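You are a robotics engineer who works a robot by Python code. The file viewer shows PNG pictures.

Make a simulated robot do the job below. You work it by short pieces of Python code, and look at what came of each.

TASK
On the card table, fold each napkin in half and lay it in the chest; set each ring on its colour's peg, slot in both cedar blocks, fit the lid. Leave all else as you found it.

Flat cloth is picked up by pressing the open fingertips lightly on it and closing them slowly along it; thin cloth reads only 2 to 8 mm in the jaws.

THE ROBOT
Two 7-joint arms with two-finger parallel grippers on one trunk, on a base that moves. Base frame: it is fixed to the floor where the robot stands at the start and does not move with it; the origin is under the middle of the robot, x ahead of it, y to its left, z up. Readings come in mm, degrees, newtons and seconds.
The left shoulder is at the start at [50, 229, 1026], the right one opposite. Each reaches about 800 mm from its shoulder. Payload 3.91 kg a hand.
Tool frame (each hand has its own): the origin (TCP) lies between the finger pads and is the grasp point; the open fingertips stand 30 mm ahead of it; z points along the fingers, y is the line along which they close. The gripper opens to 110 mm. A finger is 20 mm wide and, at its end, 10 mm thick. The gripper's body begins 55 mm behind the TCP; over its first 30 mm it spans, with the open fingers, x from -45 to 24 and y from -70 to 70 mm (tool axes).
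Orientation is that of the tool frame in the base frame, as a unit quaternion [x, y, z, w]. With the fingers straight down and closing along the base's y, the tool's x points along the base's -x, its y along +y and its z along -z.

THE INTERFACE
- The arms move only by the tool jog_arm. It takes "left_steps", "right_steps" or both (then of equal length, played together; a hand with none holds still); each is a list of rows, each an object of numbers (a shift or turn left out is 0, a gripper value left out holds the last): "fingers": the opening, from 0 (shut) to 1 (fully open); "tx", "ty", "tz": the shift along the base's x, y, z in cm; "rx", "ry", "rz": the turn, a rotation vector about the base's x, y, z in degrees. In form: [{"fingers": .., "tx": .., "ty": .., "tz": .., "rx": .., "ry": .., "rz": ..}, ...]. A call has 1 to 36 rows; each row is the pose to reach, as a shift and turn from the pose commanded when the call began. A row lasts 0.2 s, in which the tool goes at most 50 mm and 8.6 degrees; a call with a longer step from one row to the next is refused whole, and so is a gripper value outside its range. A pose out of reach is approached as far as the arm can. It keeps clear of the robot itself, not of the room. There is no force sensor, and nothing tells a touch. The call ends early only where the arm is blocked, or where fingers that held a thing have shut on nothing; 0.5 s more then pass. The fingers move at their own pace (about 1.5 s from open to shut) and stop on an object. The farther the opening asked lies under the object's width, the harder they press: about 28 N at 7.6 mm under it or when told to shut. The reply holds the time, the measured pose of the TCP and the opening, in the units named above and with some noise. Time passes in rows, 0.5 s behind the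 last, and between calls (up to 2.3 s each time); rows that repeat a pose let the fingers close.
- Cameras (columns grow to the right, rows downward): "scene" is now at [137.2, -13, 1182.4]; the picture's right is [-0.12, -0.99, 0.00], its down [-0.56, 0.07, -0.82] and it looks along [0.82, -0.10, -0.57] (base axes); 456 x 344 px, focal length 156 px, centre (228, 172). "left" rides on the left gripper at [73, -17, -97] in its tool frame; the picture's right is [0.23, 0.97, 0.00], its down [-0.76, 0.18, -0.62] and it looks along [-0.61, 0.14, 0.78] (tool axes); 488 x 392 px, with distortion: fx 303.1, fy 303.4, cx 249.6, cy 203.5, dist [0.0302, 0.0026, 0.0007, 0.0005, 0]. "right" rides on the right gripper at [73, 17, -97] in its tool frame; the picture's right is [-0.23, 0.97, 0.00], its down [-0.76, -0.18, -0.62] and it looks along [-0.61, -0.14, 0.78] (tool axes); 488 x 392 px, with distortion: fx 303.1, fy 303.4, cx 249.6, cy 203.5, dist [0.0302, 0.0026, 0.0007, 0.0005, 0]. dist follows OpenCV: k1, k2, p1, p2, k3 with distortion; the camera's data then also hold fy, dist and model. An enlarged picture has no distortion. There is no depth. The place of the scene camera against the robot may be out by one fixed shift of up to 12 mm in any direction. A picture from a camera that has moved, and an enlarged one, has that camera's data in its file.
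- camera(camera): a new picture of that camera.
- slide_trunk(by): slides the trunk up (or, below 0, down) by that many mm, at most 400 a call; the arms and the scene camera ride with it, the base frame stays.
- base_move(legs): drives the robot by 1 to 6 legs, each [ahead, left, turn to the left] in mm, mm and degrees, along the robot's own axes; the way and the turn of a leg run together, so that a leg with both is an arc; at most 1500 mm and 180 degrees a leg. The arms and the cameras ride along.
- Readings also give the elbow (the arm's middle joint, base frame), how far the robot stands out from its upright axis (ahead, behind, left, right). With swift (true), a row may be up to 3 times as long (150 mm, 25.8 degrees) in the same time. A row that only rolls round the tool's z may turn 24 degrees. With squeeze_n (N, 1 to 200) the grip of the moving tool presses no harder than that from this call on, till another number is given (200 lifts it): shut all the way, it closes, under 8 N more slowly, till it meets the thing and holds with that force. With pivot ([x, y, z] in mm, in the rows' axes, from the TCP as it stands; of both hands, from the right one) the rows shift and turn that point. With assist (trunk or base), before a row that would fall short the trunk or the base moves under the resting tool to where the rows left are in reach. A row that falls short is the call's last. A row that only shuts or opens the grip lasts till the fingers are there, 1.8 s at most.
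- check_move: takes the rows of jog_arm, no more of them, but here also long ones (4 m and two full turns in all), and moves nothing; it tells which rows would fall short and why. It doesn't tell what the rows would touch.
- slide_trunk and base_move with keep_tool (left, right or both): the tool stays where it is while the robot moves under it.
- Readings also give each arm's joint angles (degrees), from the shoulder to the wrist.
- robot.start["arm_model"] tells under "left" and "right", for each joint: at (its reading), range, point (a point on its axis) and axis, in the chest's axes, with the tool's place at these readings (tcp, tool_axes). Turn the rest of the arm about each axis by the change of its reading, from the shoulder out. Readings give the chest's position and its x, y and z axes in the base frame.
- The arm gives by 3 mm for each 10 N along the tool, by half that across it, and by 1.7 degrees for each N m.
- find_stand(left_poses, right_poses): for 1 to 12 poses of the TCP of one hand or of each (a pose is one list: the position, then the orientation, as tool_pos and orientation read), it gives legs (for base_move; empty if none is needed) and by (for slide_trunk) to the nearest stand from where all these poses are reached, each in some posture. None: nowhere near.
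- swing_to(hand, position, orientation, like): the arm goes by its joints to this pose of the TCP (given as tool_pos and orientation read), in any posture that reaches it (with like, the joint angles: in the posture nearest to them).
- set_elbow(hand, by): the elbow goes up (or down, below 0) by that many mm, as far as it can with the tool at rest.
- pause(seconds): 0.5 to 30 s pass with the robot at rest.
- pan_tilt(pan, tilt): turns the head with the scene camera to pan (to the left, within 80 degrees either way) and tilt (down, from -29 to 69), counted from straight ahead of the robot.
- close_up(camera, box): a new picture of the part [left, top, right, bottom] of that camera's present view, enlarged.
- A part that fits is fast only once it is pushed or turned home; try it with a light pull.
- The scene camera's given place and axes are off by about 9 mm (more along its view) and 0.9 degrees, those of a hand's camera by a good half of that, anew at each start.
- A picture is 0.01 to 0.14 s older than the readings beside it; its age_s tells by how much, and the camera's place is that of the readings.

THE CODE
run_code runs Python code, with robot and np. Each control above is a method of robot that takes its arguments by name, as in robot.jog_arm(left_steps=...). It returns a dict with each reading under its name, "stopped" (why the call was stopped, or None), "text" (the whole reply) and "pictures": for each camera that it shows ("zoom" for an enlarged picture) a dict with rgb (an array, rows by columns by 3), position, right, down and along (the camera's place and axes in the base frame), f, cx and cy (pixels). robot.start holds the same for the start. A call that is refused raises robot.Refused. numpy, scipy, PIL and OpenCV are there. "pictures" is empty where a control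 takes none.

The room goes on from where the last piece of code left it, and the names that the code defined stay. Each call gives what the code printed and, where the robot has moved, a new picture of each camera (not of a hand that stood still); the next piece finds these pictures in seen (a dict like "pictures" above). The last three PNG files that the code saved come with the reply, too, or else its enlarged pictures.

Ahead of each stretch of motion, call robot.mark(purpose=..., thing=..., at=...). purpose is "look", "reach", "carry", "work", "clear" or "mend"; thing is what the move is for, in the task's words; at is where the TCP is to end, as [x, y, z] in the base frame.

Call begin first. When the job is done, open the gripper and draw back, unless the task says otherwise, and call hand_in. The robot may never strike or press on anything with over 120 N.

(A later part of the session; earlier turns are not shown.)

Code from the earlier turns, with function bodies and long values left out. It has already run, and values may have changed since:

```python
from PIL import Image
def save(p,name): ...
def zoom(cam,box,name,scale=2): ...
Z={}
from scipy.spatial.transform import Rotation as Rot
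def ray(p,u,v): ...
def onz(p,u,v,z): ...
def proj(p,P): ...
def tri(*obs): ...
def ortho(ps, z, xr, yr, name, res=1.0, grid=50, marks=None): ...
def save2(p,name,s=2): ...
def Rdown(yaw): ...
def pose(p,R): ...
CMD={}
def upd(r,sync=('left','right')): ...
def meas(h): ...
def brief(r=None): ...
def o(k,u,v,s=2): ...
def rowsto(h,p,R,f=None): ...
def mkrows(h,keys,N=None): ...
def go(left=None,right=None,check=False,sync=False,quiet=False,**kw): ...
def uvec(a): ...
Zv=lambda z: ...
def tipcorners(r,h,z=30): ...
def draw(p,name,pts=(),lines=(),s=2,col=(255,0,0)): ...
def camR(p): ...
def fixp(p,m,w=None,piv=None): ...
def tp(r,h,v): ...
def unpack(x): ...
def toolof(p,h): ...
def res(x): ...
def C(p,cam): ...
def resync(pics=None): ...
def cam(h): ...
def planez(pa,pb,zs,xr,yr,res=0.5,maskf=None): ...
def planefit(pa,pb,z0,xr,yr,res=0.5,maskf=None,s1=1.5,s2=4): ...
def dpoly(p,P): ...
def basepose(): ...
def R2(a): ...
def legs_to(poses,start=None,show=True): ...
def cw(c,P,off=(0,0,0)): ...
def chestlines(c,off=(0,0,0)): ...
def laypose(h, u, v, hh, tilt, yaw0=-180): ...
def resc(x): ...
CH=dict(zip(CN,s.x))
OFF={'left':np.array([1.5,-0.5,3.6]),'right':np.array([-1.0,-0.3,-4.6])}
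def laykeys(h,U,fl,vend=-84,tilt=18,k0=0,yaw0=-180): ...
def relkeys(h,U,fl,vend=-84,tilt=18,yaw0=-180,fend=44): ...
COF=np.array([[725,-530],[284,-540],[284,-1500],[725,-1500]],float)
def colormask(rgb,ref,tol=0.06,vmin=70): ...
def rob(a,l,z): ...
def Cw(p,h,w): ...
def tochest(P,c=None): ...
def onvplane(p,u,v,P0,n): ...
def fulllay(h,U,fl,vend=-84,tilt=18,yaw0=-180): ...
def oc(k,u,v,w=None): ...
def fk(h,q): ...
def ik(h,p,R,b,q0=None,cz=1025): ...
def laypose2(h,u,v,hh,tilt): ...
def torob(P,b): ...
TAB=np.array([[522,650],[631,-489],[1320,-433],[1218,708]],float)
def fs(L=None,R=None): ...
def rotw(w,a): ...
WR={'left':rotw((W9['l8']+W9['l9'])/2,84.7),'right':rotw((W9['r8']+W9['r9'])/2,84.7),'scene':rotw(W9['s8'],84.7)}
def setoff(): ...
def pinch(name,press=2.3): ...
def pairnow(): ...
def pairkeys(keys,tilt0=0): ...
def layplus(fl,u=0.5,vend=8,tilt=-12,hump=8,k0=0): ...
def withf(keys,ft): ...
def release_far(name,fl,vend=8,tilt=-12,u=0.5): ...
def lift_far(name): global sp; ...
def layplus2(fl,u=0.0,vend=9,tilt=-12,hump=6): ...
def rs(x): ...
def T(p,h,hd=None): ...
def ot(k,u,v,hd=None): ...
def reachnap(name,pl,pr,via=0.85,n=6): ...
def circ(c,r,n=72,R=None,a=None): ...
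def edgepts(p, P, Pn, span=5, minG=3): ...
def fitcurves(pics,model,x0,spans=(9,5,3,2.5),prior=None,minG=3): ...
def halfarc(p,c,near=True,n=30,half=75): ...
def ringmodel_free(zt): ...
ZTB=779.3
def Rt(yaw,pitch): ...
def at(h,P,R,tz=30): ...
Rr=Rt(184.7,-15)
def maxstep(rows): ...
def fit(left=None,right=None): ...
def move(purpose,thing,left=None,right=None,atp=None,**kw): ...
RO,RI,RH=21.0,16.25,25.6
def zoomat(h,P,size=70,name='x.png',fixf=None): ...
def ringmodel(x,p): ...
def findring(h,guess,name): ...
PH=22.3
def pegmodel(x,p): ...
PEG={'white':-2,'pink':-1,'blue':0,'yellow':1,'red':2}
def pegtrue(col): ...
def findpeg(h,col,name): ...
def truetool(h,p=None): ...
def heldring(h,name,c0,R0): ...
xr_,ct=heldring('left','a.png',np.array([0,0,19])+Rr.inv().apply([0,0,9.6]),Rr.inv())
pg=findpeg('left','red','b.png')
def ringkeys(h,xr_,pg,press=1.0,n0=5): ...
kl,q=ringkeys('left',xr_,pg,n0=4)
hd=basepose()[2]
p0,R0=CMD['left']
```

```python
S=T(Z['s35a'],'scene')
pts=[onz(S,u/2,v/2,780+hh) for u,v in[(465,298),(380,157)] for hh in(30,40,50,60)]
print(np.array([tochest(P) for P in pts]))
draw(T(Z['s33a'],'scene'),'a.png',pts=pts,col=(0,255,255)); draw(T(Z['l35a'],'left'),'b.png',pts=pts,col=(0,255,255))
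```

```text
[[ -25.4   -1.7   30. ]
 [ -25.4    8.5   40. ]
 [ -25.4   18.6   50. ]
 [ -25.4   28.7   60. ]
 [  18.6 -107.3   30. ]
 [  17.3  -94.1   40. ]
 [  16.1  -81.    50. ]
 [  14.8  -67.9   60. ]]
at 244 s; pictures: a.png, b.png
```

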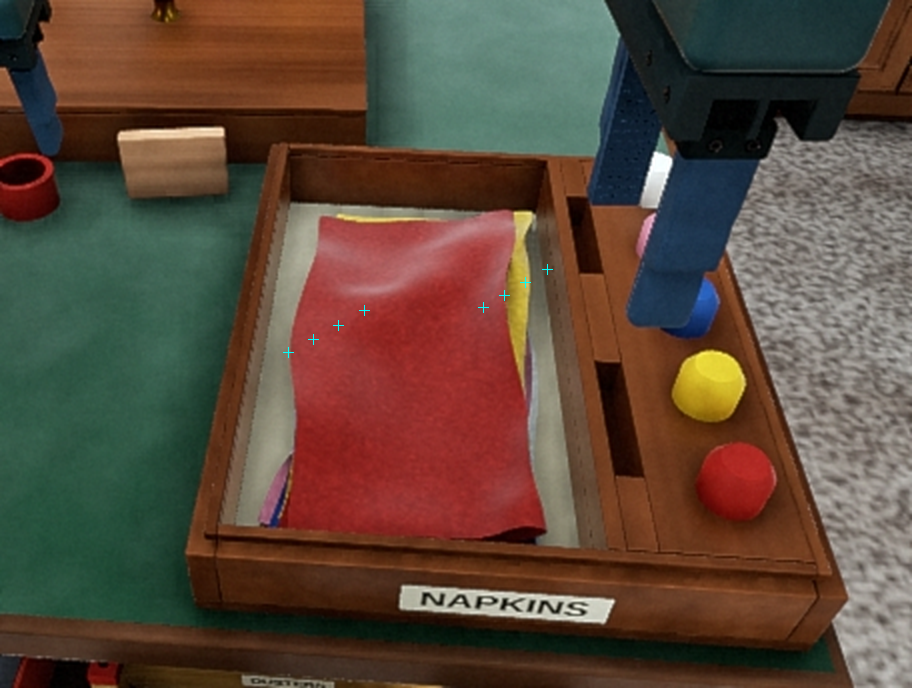

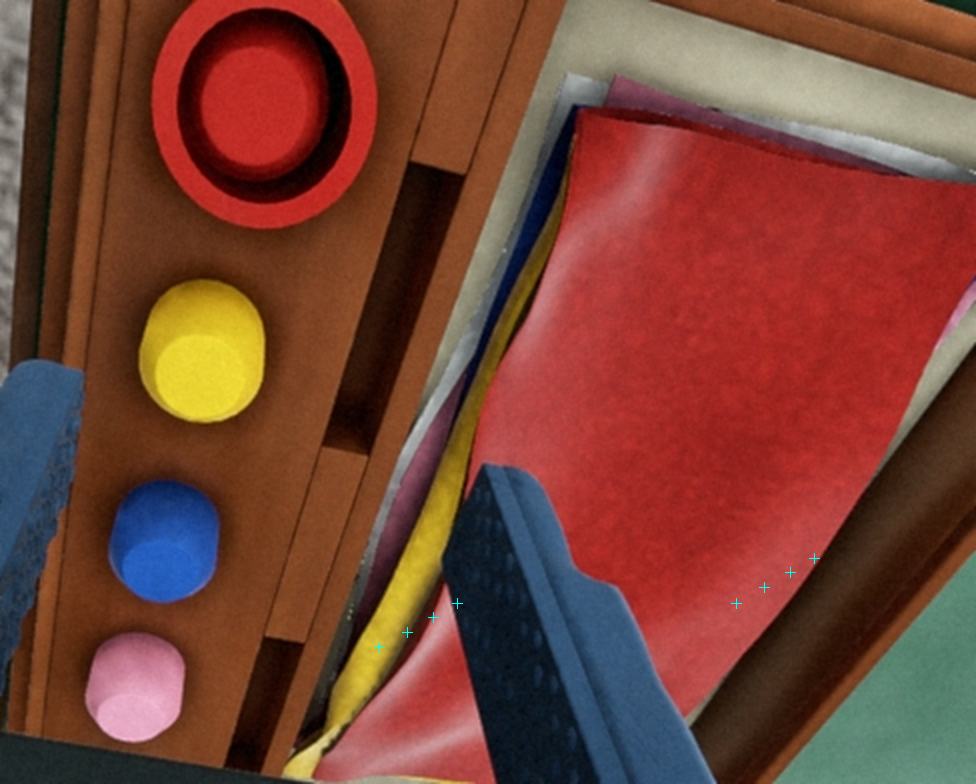

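```python
legs=legs_to([(205,830,-30),(255,-80,3)])
robot.mark(purpose='reach',thing='pink ring and white ring',at=[652,45,810])
r=upd(robot.base_move(legs=legs)); brief(); setoff(); print(round(dpoly(basepose()[:2],TAB)))
```

```text
legs [[-268.3, -810.7, 56.3], [264.7, -885.4, 33.0]] clear(table,coffee) [(331, 1372), (335, 461)]
left [628.8  26.7 946.5] yaw -86.7 z [-0.003, -0.0, -1.0] w 61.9 J [109, 33, -91, 110, 108, -93, -13] elb [529.0, 308.9, 1114.0]
right [ 636.8 -161.8  954.2] yaw -86.8 z [0.0, -0.003, -1.0] w 61.6 J [116, 33, -98, 110, -67, 89, -15] elb [558.9, -451.9, 1141.8]
t 259.0 base [244.0, -88.9, 3.4] chest [243.6, -88.2, 1025.5] out [450.0, 300.0, 440.0, 440.0] stopped None
347
at 259 s; pictures: scene, right, left
```

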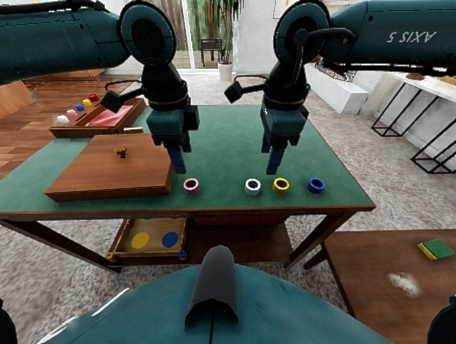

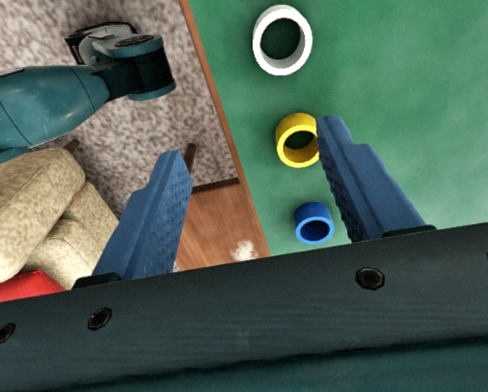

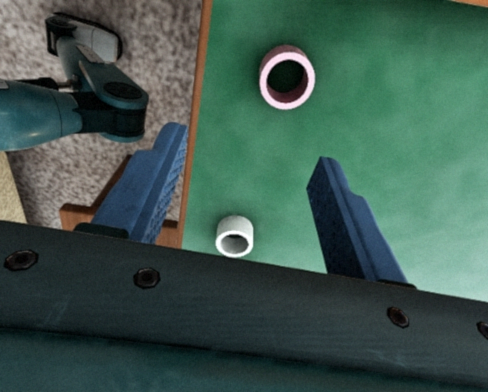

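```python
def findring(h,guess,name):
    p=zoomat(h,guess-Zv(8),85,fixf=lambda p:T(p,h))
    x,e,n=fitcurves([p],ringmodel,guess,spans=(20,12,6,3,2.5),prior=lambda x:[(x[2]-ZTB-RH)/1.0]); draw(p,name,pts=ringmodel(x,p)[0][::3],col=(255,0,255)); print(h,'ring top',x,'err',round(e,2),n); return x
resync()
xl=findring('left',onz(T(seen['left'],'left'),287,81,ZTB+RH),'a.png')
xw=findring('right',onz(T(seen['right'],'right'),281,44,ZTB+RH),'b.png')
Image.open('a.png').save('a.png')
def upright(h,yaw):
    # told orientation that makes the tool truly vertical
    return Rot.from_rotvec(-rotw(WR[h],basepose()[2])[3:],degrees=True)*Rdown(yaw)
def graspkeys(h,x,yaw,n=4):
    R=upright(h,yaw); g=np.r_[x[:2],ZTB+34.5]-OFF[h]
    return [(n,g+Zv(55),R,62),(n+2,g+Zv(22),R,None),(n+5,g,R,None),(n+6,None,None,34)]
```

```text
left ring top [656.8  40.5 807. ] err 0.4 [173]
right ring top [ 666.9 -144.   804.5] err 0.38 [173]
at 259 s; pictures: x.png, b.png, a.png
```

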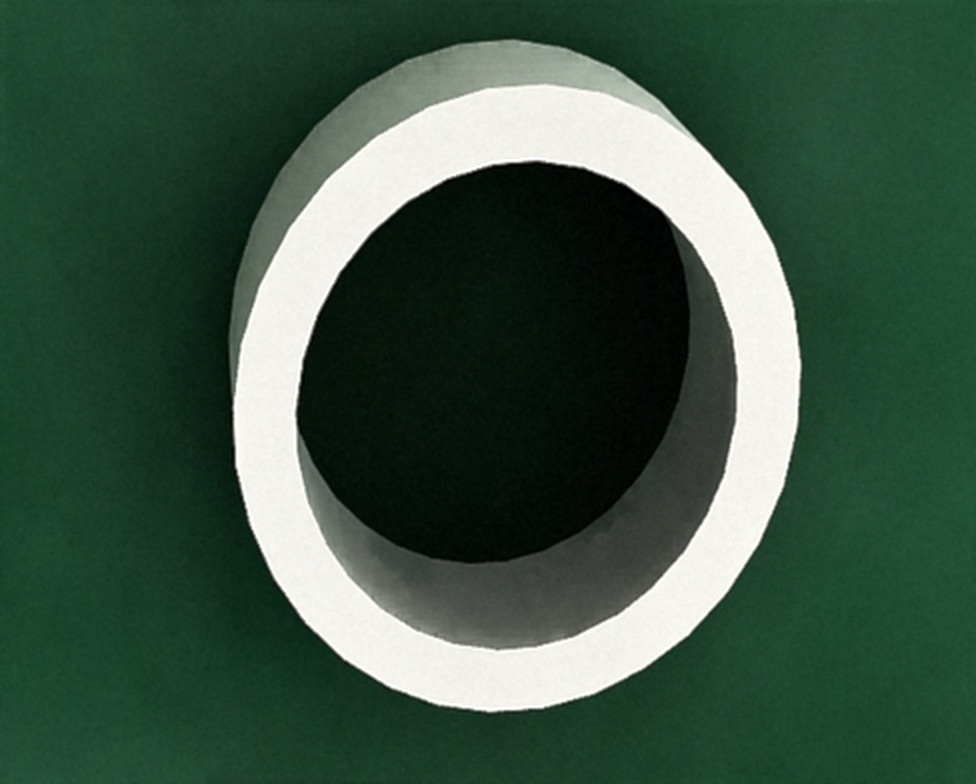

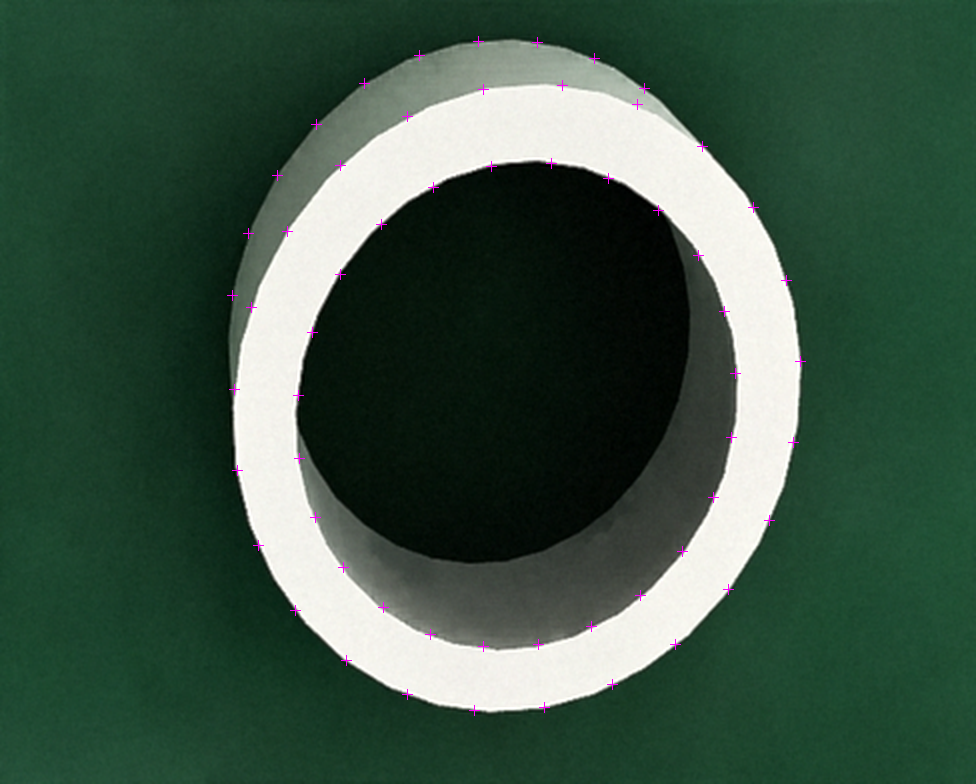

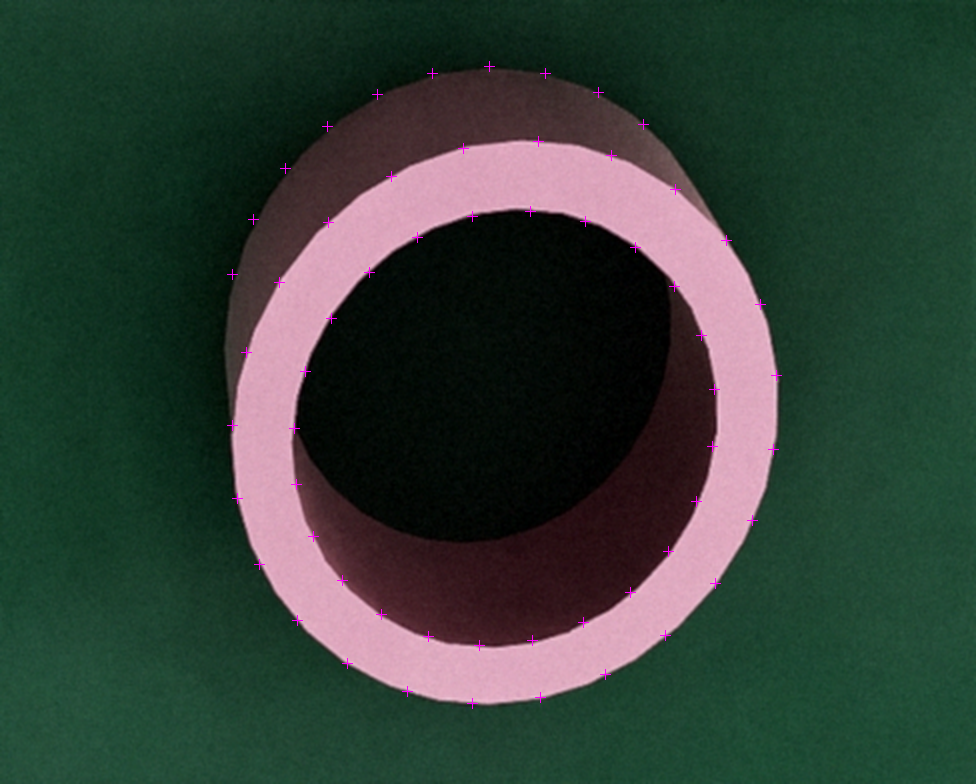

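```python
def graspkeys(h,x,yaw,n=4):
    R=upright(h,yaw); g=np.r_[x[:2],x[2]-RH+35]-OFF[h]
    return [(n,g+Zv(55),R,62),(n+2,g+Zv(22),R,None),(n+5,g,R,None),(n+6,None,None,34)]
hd=basepose()[2]
r=move('reach','pink ring and white ring',left=graspkeys('left',xl,hd-90),right=graspkeys('right',xw,hd-90))
if all(37<r[h+'_grip_width']<44 for h in('left','right')):
    pl=CMD['left'][0]; pr=CMD['right'][0]
    r=move('carry','pink ring and white ring',left=[(3,pl+Zv(55),None,None),(8,rob(375,185,950),None,None)],right=[(3,pr+Zv(55),None,None),(8,rob(375,0,957),None,None)])
    print(cw(CH,[-110,470,0]))
    legs=legs_to([(215,830,-33),(912,1008,-85.3)])
    robot.mark(purpose='carry',thing='pink ring and white ring',at=pegtrue('white').tolist())
    r=upd(robot.base_move(legs=legs)); brief(); setoff(); print(round(dpoly(basepose()[:2],TAB)))
```

```text
check: every row is in reach
left [656.3  37.4 813.3] yaw -87.2 z [-0.011, -0.009, -1.0] w 40.6 J [95, 34, -100, 108, 93, -81, -17] elb [541.0, 311.9, 1046.0]
right [ 665.2 -143.2  818.1] yaw -86.8 z [0.0, 0.0, -1.0] w 40.6 J [102, 28, -107, 106, -83, 76, -14] elb [591.1, -426.1, 1078.2]
t 262.1 base [244.1, -89.0, 3.4] chest [243.7, -88.3, 1024.8] out [480.0, 300.0, 450.0, 420.0] stopped None
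check: every row is in reach
left [607.9 115.6 950.3] yaw -87.2 z [-0.013, -0.007, -1.0] w 40.6 J [110, 50, -91, 118, 109, -97, -22] elb [469.1, 378.9, 1099.2]
right [616.4 -68.6 957.2] yaw -86.8 z [-0.001, -0.001, -1.0] w 40.6 J [116, 16, -95, 102, -66, 87, -6] elb [584.0, -367.0, 1154.0]
t 264.2 base [244.1, -89.0, 3.4] chest [243.8, -88.3, 1024.9] out [430.0, 300.0, 520.0, 350.0] stopped None
[[ 910.3 1006.8  780. ]]
legs [[-269.0, 894.6, -36.1], [211.9, 714.2, -52.3]] clear(table,coffee) [(342, 453), (322, 1372)]
left [1105.4  624.4  949.6] yaw -175.2 z [-0.009, 0.014, -1.0] w 40.6 J [110, 50, -91, 118, 109, -96, -22] elb [1364.1, 773.0, 1098.8]
right [922.3 609.8 956.9] yaw -174.7 z [-0.002, 0.002, -1.0] w 40.6 J [116, 16, -95, 102, -66, 87, -6] elb [622.0, 633.0, 1153.9]
t 278.2 base [887.7, 980.2, -84.5] chest [889.3, 981.7, 1025.0] out [430.0, 300.0, 520.0, 350.0] stopped None
300
at 278 s; pictures: scene, right, left
```

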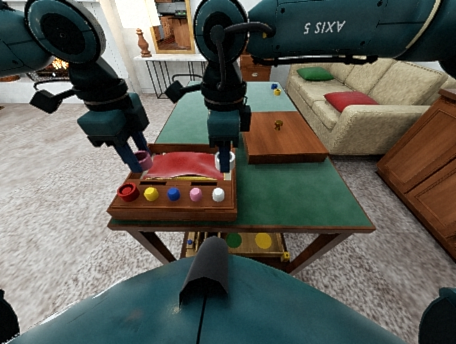

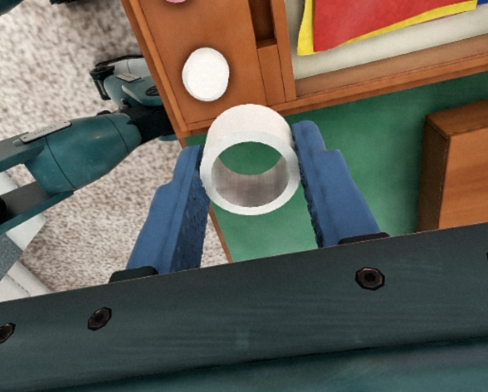

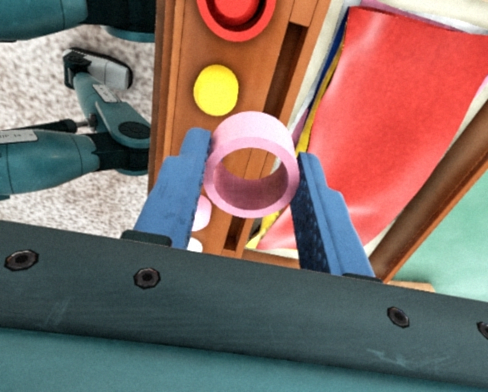

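```python
resync()
xr_,ct=heldring('right','a.png',np.array([0,0,9.4]),Rot.identity())
pg=findpeg('right','white','b.png')
Image.open('a.png').save('a.png')
print(np.linalg.norm(pg[:2]-pegtrue('white')[:2]))
```

```text
right held ring top [923.4 608.9 943.3] tilt [ 0.  -0.3] in tool [0.7 0.1 8.9] err 0.47 [166]
right white peg top [938.5 635.  854.3] vs model [-0.6 -0.1 -0.1] err 0.27 [101]
0.6428016009519825
at 278 s; pictures: x.png, b.png, a.png
```

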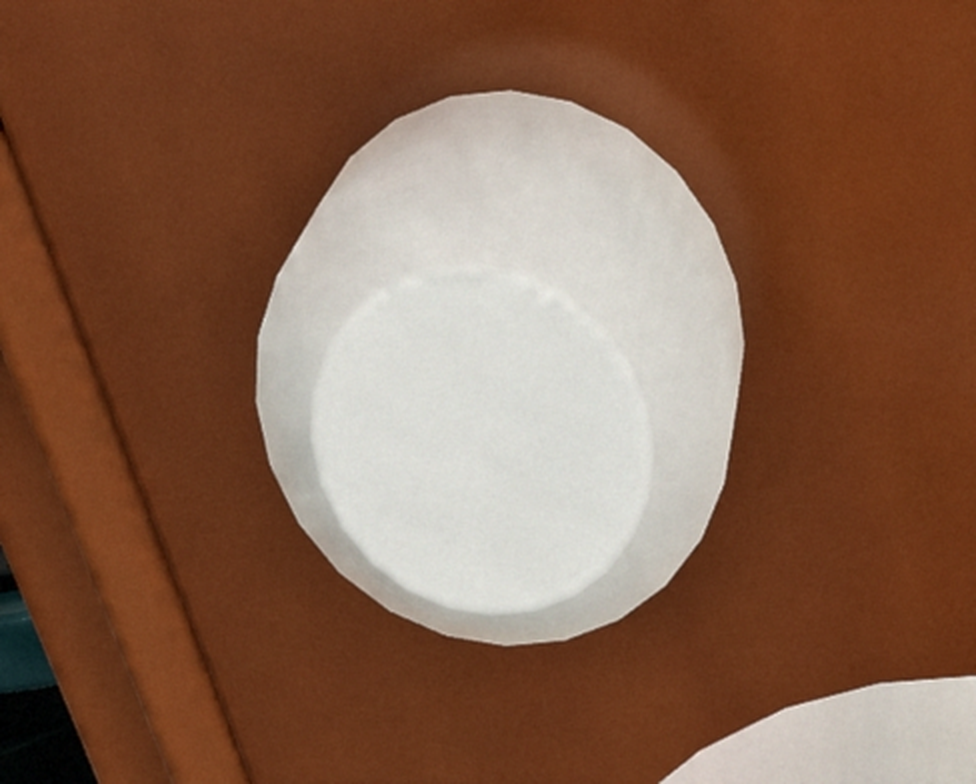

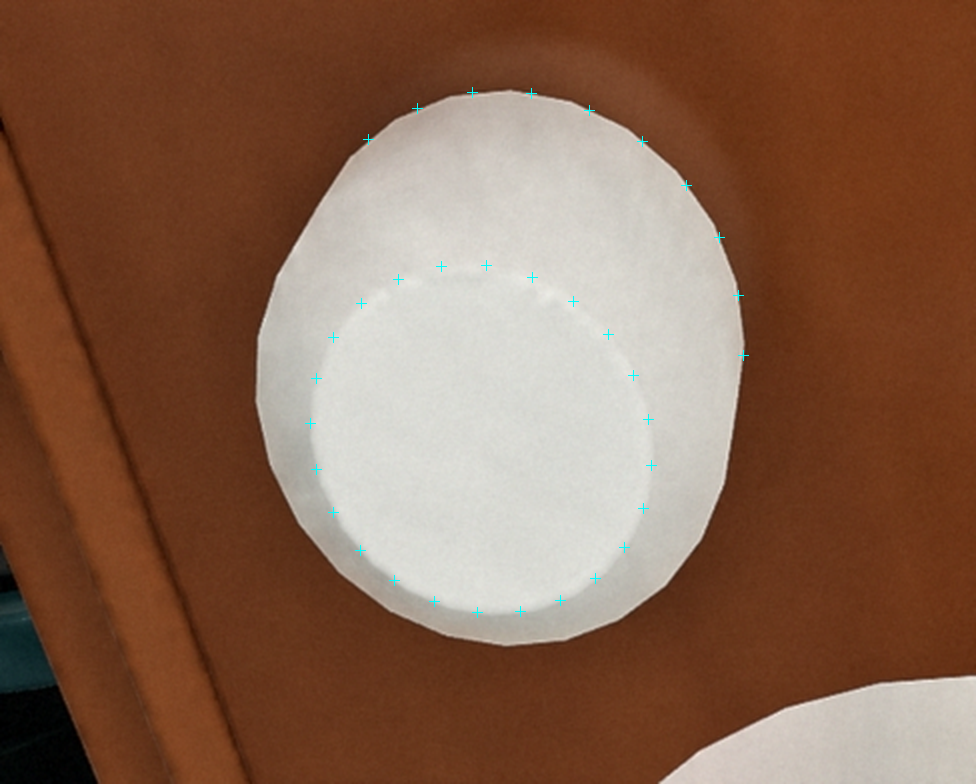

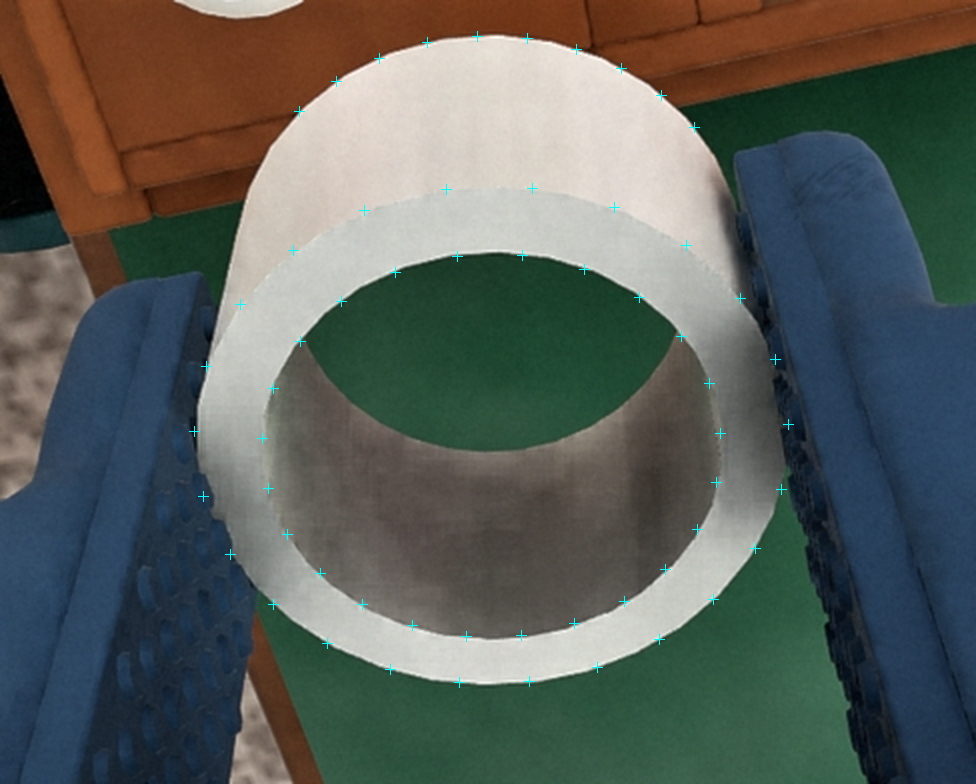

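```python
hd=basepose()[2]
kr,q=ringkeys('right',xr_,pg,n0=3)
r=move('carry','white ring',right=kr)
d=toolof(robot.camera(camera='right')['pictures']['right'],'right')[0]-q; print('pose - seat',d)
if abs(d[2])<2.5:
    p0,R0=CMD['right']; over=cw(CH,[-CH['dp']-6,97.2,0])[0]; over[2]=0
    r=move('carry','pink ring',right=[(1,None,None,58),(4,p0+Zv(42),None,62),(12,rob(385,-220,954),Rdown(hd-90),62)],
        left=[(6,None,None,None),(13,over-OFF['left']+Zv(940),None,None)],atp=pegtrue('pink'))
    resync()
    xr_,ct=heldring('left','a.png',np.array([0,0,9.4]),Rot.identity())
    pg=findpeg('left','pink','b.png')
    Z['s36a']=zoom('scene',[105,150,245,255],'c.png'); Image.open('a.png').save('a.png')
```

```text
check: every row is in reach
left [1104.9  624.8  949.8] yaw -175.1 z [-0.009, 0.012, -1.0] w 40.6 J [110, 50, -91, 118, 109, -96, -22] elb [1363.1, 773.1, 1098.9]
right [937.3 636.4 870.4] yaw -174.8 z [-0.008, 0.002, -1.0] w 40.6 J [109, 12, -102, 108, -75, 78, 2] elb [645.1, 616.9, 1119.1]
t 280.4 base [887.6, 980.3, -84.5] chest [888.7, 982.4, 1024.9] out [430.0, 300.0, 520.0, 330.0] stopped None
pose - seat [-0.1  0.5 -1. ]
check: every row is in reach
left [985.4 638.9 936.4] yaw -175.2 z [-0.009, 0.014, -1.0] w 40.6 J [109, 30, -91, 116, 110, -90, -4] elb [1279.9, 702.2, 1118.0]
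right [701.9 580.7 954. ] yaw -174.8 z [-0.002, -0.0, -1.0] w 60.6 J [117, 56, -98, 117, -71, 96, -29] elb [436.8, 718.0, 1109.0]
t 283.7 base [887.6, 980.3, -84.5] chest [888.9, 982.3, 1025.6] out [440.0, 300.0, 420.0, 540.0] stopped None
left held ring top [988.4 639.7 929.5] tilt [-0.5 -0.1] in tool [ 0.6 -0.2 10.1] err 0.45 [169]
left pink peg top [994.  641.4 855.9] vs model [-0.8  1.7  1.5] err 0.46 [96]
at 284 s; pictures: scene, right, left, b.png, c.png, a.png
```

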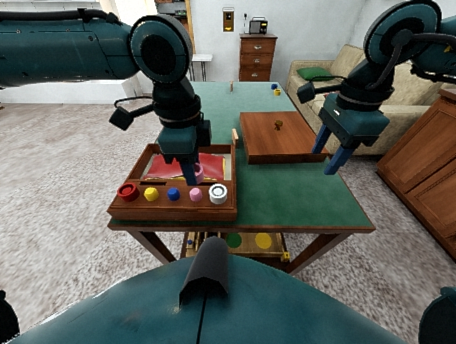

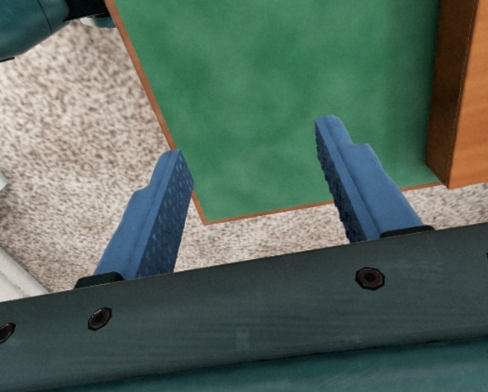

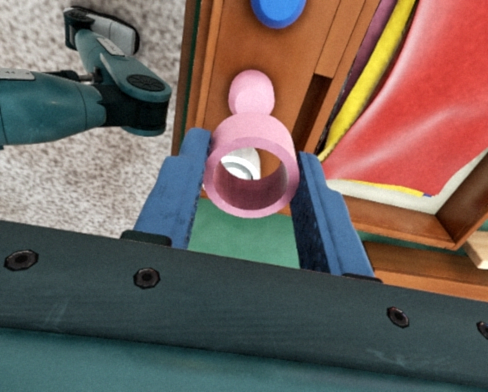

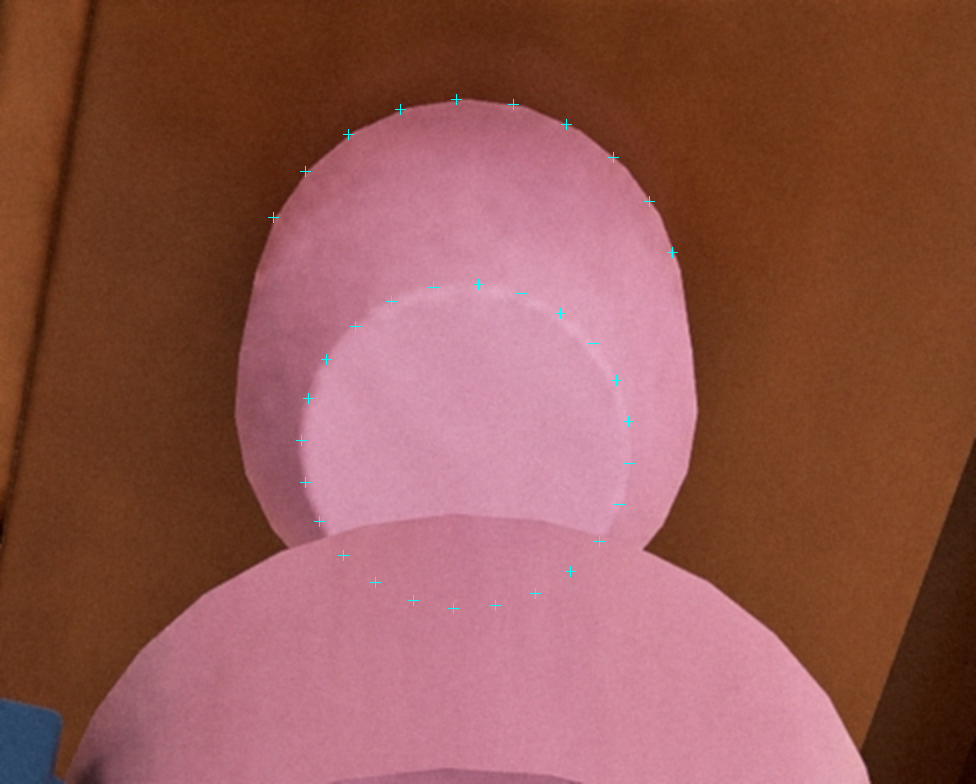

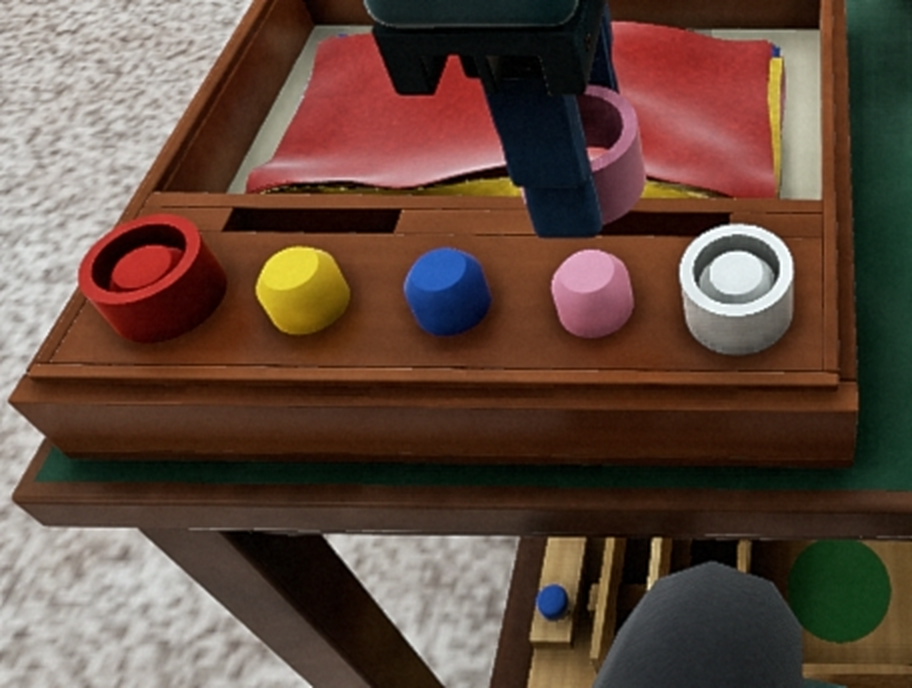

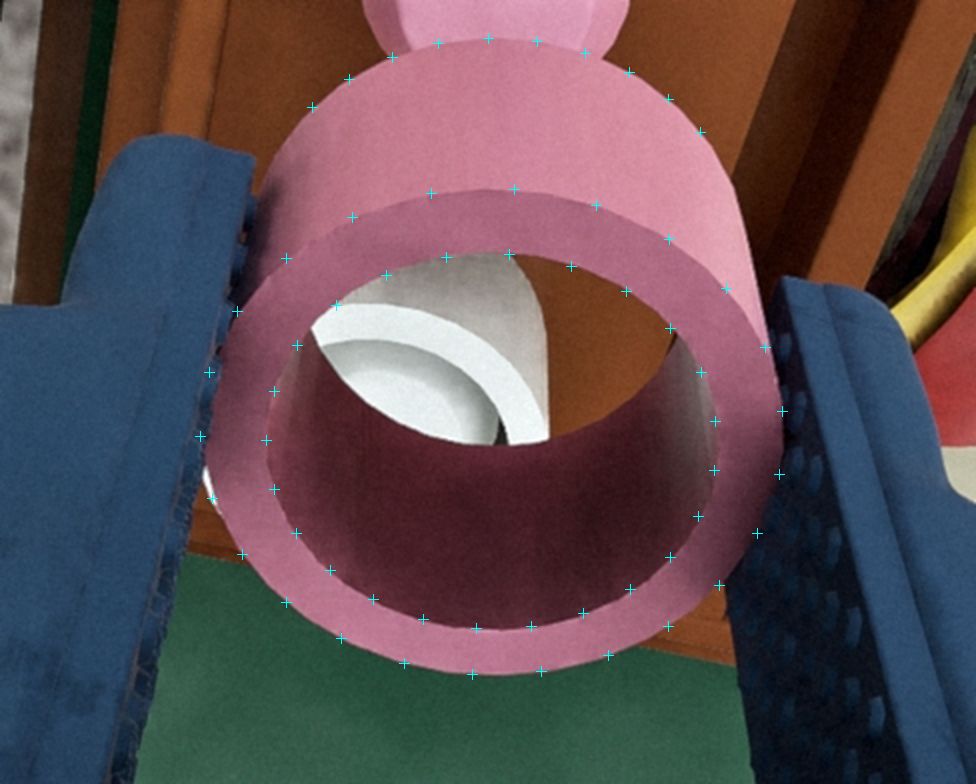

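```python
def ringkeys(h,xr_,pg,press=1.5,n0=5):
    p0,R0=CMD[h]; Rx=Rot.from_rotvec([xr_[3],xr_[4],0],degrees=True); bot=xr_[:3]-Rx.apply([0,0,RH])
    t,_=truetool(h); dR=Rx.inv(); R=dR*R0; rel=dR.apply(bot-t)
    base=np.r_[pg[:2],pg[2]-PH]; q=p0+(base-rel-t)
    return [(n0,q+Zv(42),R,None),(n0+2,q+Zv(22),R,None),(n0+6,q-Zv(press),R,None)],q
kl,q=ringkeys('left',xr_,pg,n0=2)
r=move('carry','pink ring',left=kl)
d=toolof(robot.camera(camera='left')['pictures']['left'],'left')[0]-q; print('pose - seat',d)
if abs(d[2])<2.5:
    p0,R0=CMD['left']
    r=move('clear','pink ring',left=[(1,None,None,58),(4,p0+Zv(42),None,62),(9,rob(385,-40,946),Rdown(hd-90),62)])
    Z['s37a']=zoom('scene',[105,150,245,255],'a.png')
```

```text
check: every row is in reach
left [991.2 640.4 865.8] yaw -175.2 z [-0.011, 0.02, -1.0] w 40.6 J [103, 31, -97, 119, 100, -84, -3] elb [1287.1, 695.9, 1084.1]
right [702.2 580.7 954.2] yaw -174.8 z [-0.002, -0.002, -1.0] w 60.6 J [117, 56, -98, 117, -70, 96, -29] elb [436.8, 718.0, 1109.0]
t 285.6 base [887.6, 980.3, -84.5] chest [888.8, 982.2, 1025.2] out [440.0, 300.0, 430.0, 540.0] stopped None
pose - seat [ 0.3 -0.2 -0.3]
check: every row is in reach
left [882.8 593.7 946.5] yaw -174.8 z [0.002, 0.004, -1.0] w 60.6 J [109, 9, -91, 94, 110, -91, -5] elb [1174.8, 664.1, 1126.0]
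right [702.  580.7 954.1] yaw -174.8 z [-0.002, -0.002, -1.0] w 60.6 J [117, 55, -98, 117, -70, 96, -29] elb [438.0, 718.1, 1107.9]
t 288.0 base [887.6, 980.3, -84.5] chest [888.6, 982.1, 1024.0] out [440.0, 300.0, 310.0, 540.0] stopped None
at 288 s; pictures: scene, left, a.png
```

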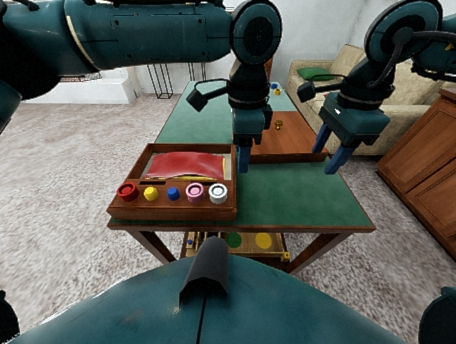

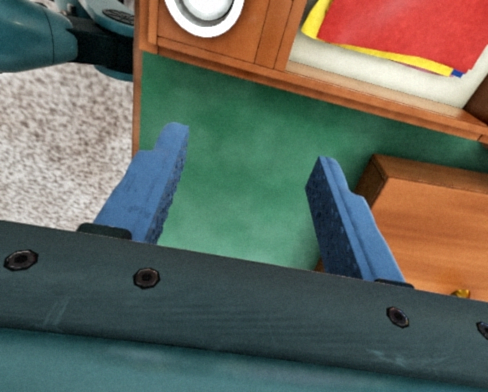

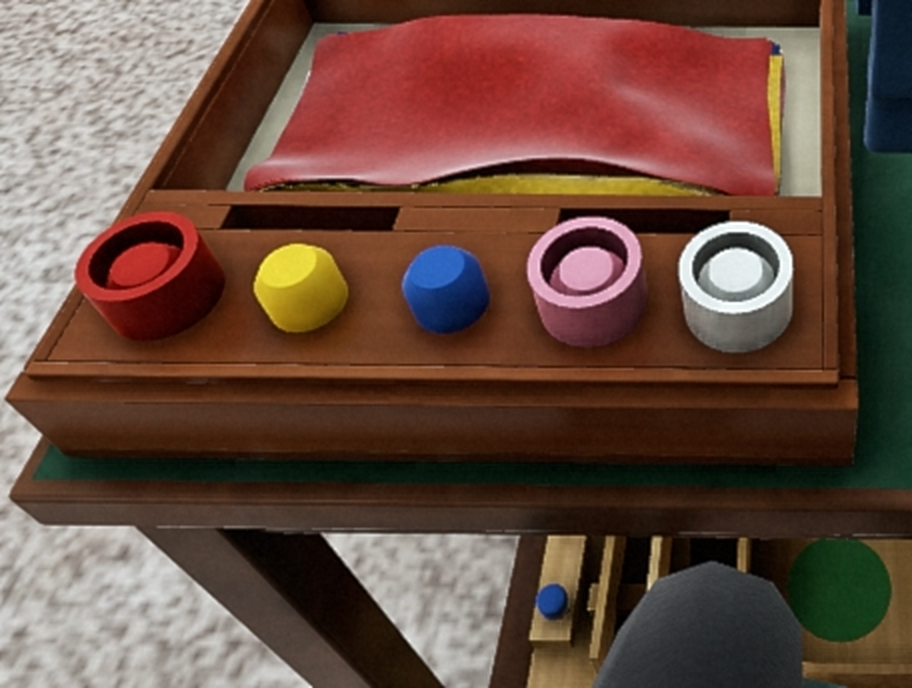

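```python
legs=legs_to([(195,830,-30),(272,-200,3)])
robot.mark(purpose='reach',thing='yellow ring and blue ring',at=[674,-229,812])
r=upd(robot.base_move(legs=legs)); brief(); setoff(); print(round(dpoly(basepose()[:2],TAB)),round(dpoly(basepose()[:2],COF)))
```

```text
legs [[-254.7, -692.6, 54.9], [319.7, -997.3, 33.0]] clear(table,coffee) [(301, 1373), (330, 340)]
left [ 652.  -238.2  946.6] yaw -87.4 z [-0.001, -0.001, -1.0] w 60.6 J [109, 9, -91, 94, 109, -91, -5] elb [595.0, 56.9, 1125.9]
right [ 657.4 -419.5  954. ] yaw -87.4 z [0.0, -0.003, -1.0] w 60.6 J [117, 55, -98, 117, -70, 96, -29] elb [507.9, -678.0, 1108.0]
t 303.2 base [262.8, -216.0, 2.6] chest [264.8, -214.8, 1023.9] out [440.0, 300.0, 310.0, 540.0] stopped None
338 326
at 303 s; pictures: scene, right, left
```

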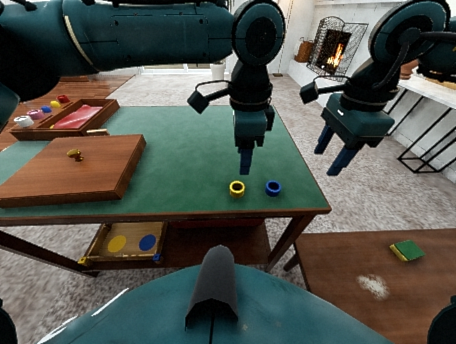

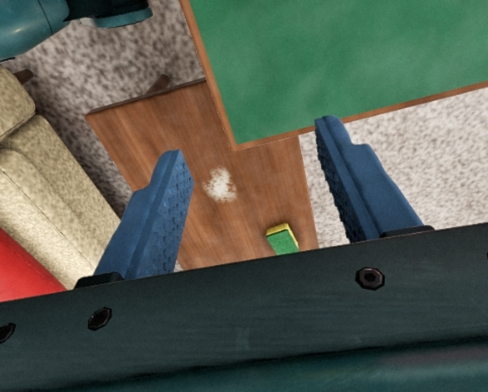

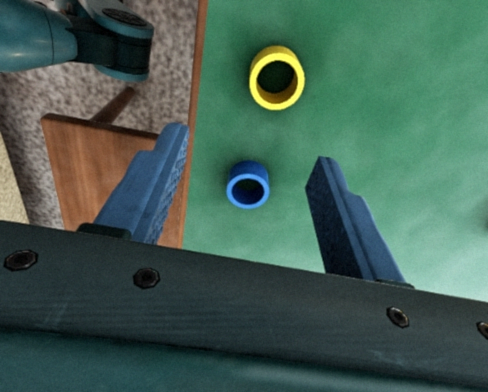

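```python
resync(); hd=basepose()[2]
xy=findring('left',onz(T(seen['left'],'left'),277,81,ZTB+RH),'a.png')
xb=findring('left',onz(T(seen['left'],'left'),248,191,ZTB+RH),'b.png')
r=move('reach','yellow ring',left=graspkeys('left',xy,hd-90))
if 37<r['left_grip_width']<44:
    pl=CMD['left'][0]
    r=move('reach','blue ring',left=[(3,pl+Zv(55),None,None),(11,rob(375,180,950),None,None)],right=[(3,None,None,None),(11,np.r_[xb[:2],885]-OFF['right'],upright('right',hd-90),None)],atp=np.r_[xb[:2],818])
    resync()
    xb=findring('right',np.r_[xb[:2],ZTB+RH],'c.png')
```

```text
left ring top [ 672.9 -227.8  806.7] err 0.38 [173]
left ring top [ 680.9 -333.5  807.4] err 0.32 [174]
check: every row is in reach
left [ 672.2 -230.8  812.9] yaw -88.1 z [-0.017, -0.009, -1.0] w 40.5 J [96, 9, -101, 94, 96, -79, -7] elb [610.9, 60.1, 1053.9]
right [ 657.4 -419.8  954. ] yaw -87.4 z [0.0, -0.003, -1.0] w 60.6 J [117, 56, -98, 117, -70, 96, -29] elb [508.1, -678.0, 1108.7]
t 306.3 base [262.9, -216.1, 2.6] chest [264.7, -215.0, 1024.9] out [470.0, 300.0, 320.0, 540.0] stopped None
check: every row is in reach
left [631.8 -20.8 950.2] yaw -88.1 z [-0.018, -0.007, -1.0] w 40.5 J [110, 49, -91, 117, 110, -96, -21] elb [499.2, 246.0, 1100.1]
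right [ 679.1 -333.6  889.4] yaw -87.5 z [0.0, -0.003, -1.0] w 60.6 J [108, 40, -101, 112, -77, 86, -20] elb [572.8, -614.1, 1097.8]
t 309.0 base [262.9, -216.1, 2.6] chest [264.7, -215.1, 1024.4] out [460.0, 300.0, 510.0, 480.0] stopped None
right ring top [ 683.  -334.8  804.5] err 0.4 [174]
at 309 s; pictures: scene, right, left, b.png, x.png, c.png
```

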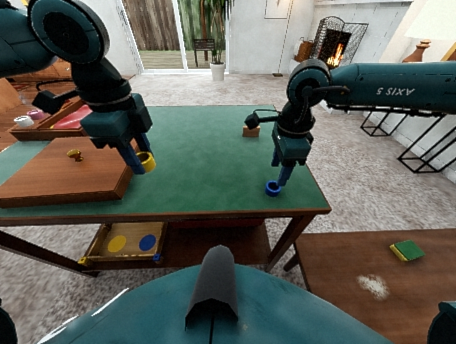

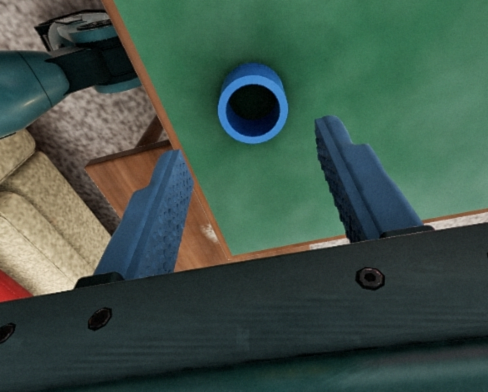

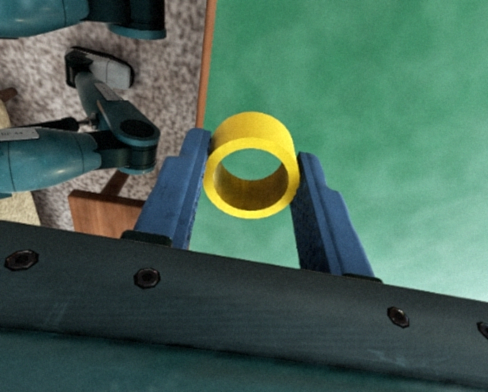

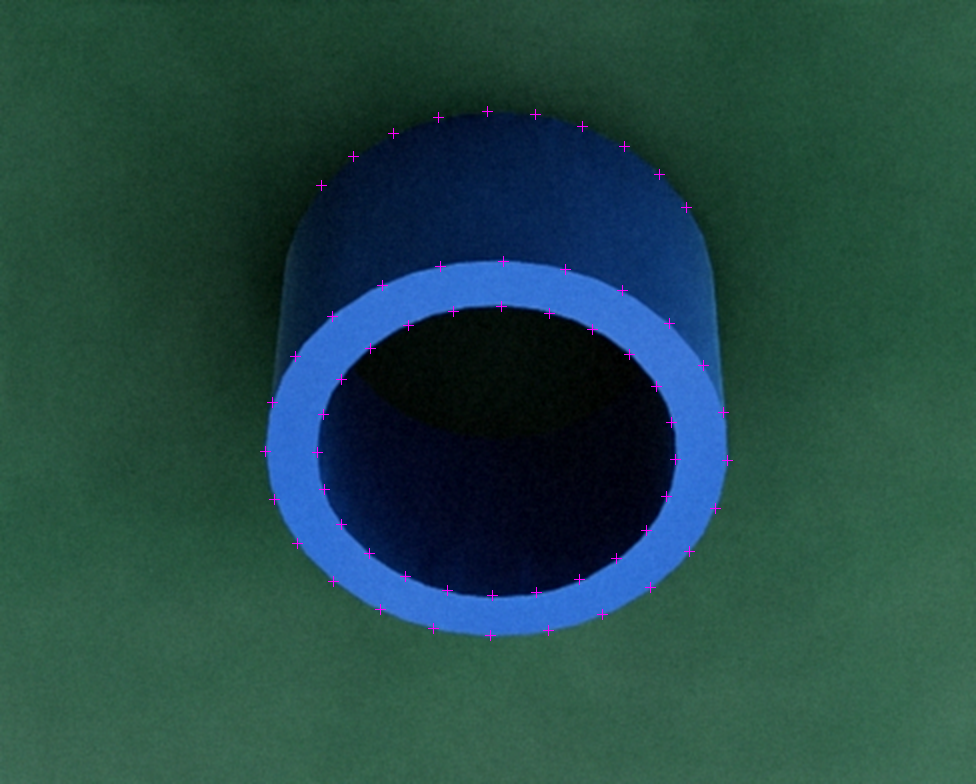

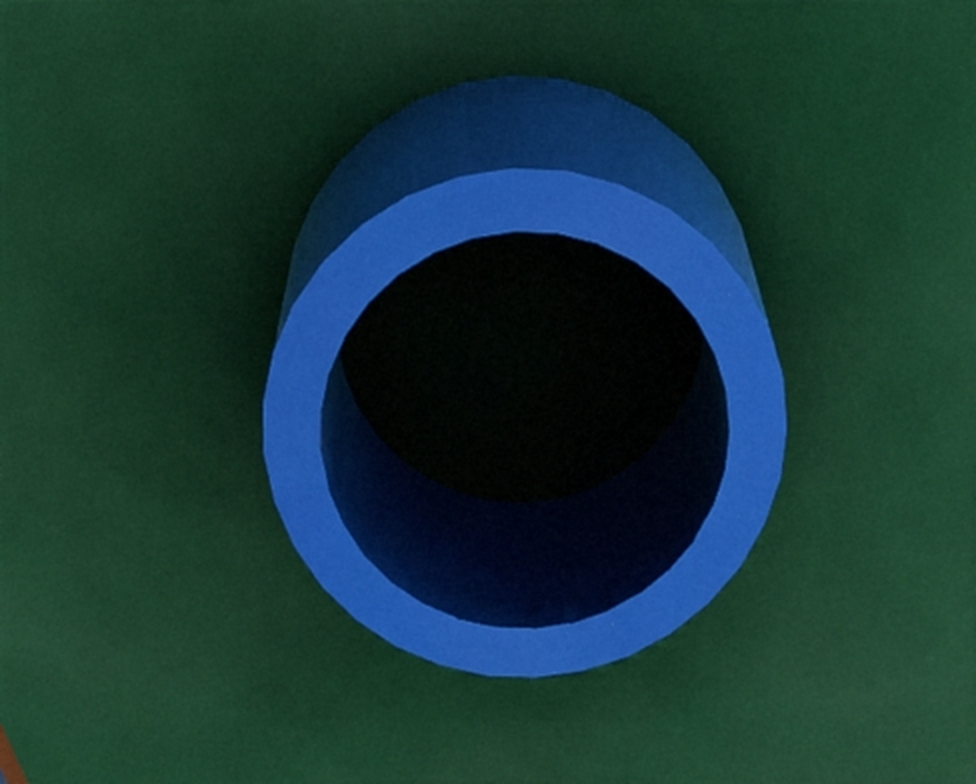

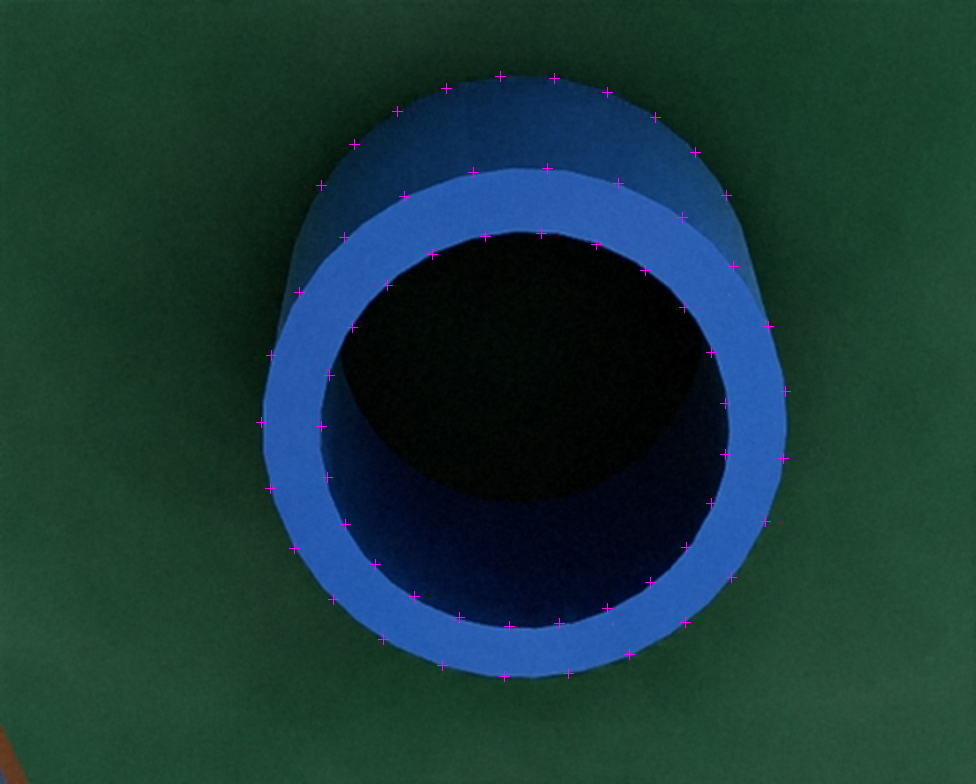

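```python
k=graspkeys('right',xb,hd-90,n=0)[1:]
r=move('reach','blue ring',right=k)
if 37<r['right_grip_width']<44:
    pr=CMD['right'][0]
    r=move('carry','blue ring',right=[(3,pr+Zv(55),None,None),(8,rob(375,0,957),None,None)])
    legs=legs_to([(205,830,-33),(1018,1018,-85.3)])
    robot.mark(purpose='carry',thing='blue ring and yellow ring',at=pegtrue('blue').tolist())
    r=upd(robot.base_move(legs=legs)); brief(); setoff(); print(round(dpoly(basepose()[:2],TAB)))
    print([tochest(CMD[h][0]) for h in('left','right')])
```

```text
check: every row is in reach
left [631.5 -20.8 950.6] yaw -88.1 z [-0.018, -0.007, -1.0] w 40.5 J [110, 49, -91, 117, 110, -96, -21] elb [499.2, 246.0, 1100.1]
right [ 681.  -333.3  818.2] yaw -87.4 z [0.0, -0.003, -1.0] w 40.4 J [101, 39, -106, 112, -85, 78, -18] elb [582.0, -611.0, 1068.1]
t 311.4 base [262.9, -216.1, 2.6] chest [264.8, -215.1, 1023.9] out [470.0, 300.0, 510.0, 470.0] stopped None
check: every row is in reach
left [631.6 -20.9 950.7] yaw -88.1 z [-0.018, -0.007, -1.0] w 40.5 J [111, 49, -91, 117, 110, -97, -21] elb [498.9, 245.9, 1099.1]
right [ 638.1 -198.5  957. ] yaw -87.4 z [0.0, -0.003, -1.0] w 40.4 J [114, 16, -93, 102, -67, 89, -6] elb [604.8, -497.2, 1145.0]
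t 313.5 base [262.9, -216.1, 2.6] chest [264.7, -215.0, 1022.9] out [430.0, 300.0, 510.0, 350.0] stopped None
legs [[-338.0, 1008.5, -35.5], [264.6, 822.6, -52.3]] clear(table,coffee) [(339, 326), (326, 1372)]
left [1230.8  665.3  949.9] yaw -174.6 z [-0.009, 0.018, -1.0] w 40.5 J [111, 49, -91, 117, 110, -97, -21] elb [1488.0, 813.9, 1099.1]
right [1053.   648.1  956.7] yaw -174.0 z [-0.002, 0.002, -1.0] w 40.4 J [114, 16, -93, 102, -67, 89, -6] elb [753.0, 664.1, 1144.9]
t 329.6 base [1014.4, 1016.7, -84.1] chest [1014.8, 1020.0, 1023.0] out [430.0, 300.0, 510.0, 350.0] stopped None
328
[array([181.5, 103.4, 169.9]), array([  2.8, 100.8, 176.7])]
at 330 s; pictures: scene, right, left
```

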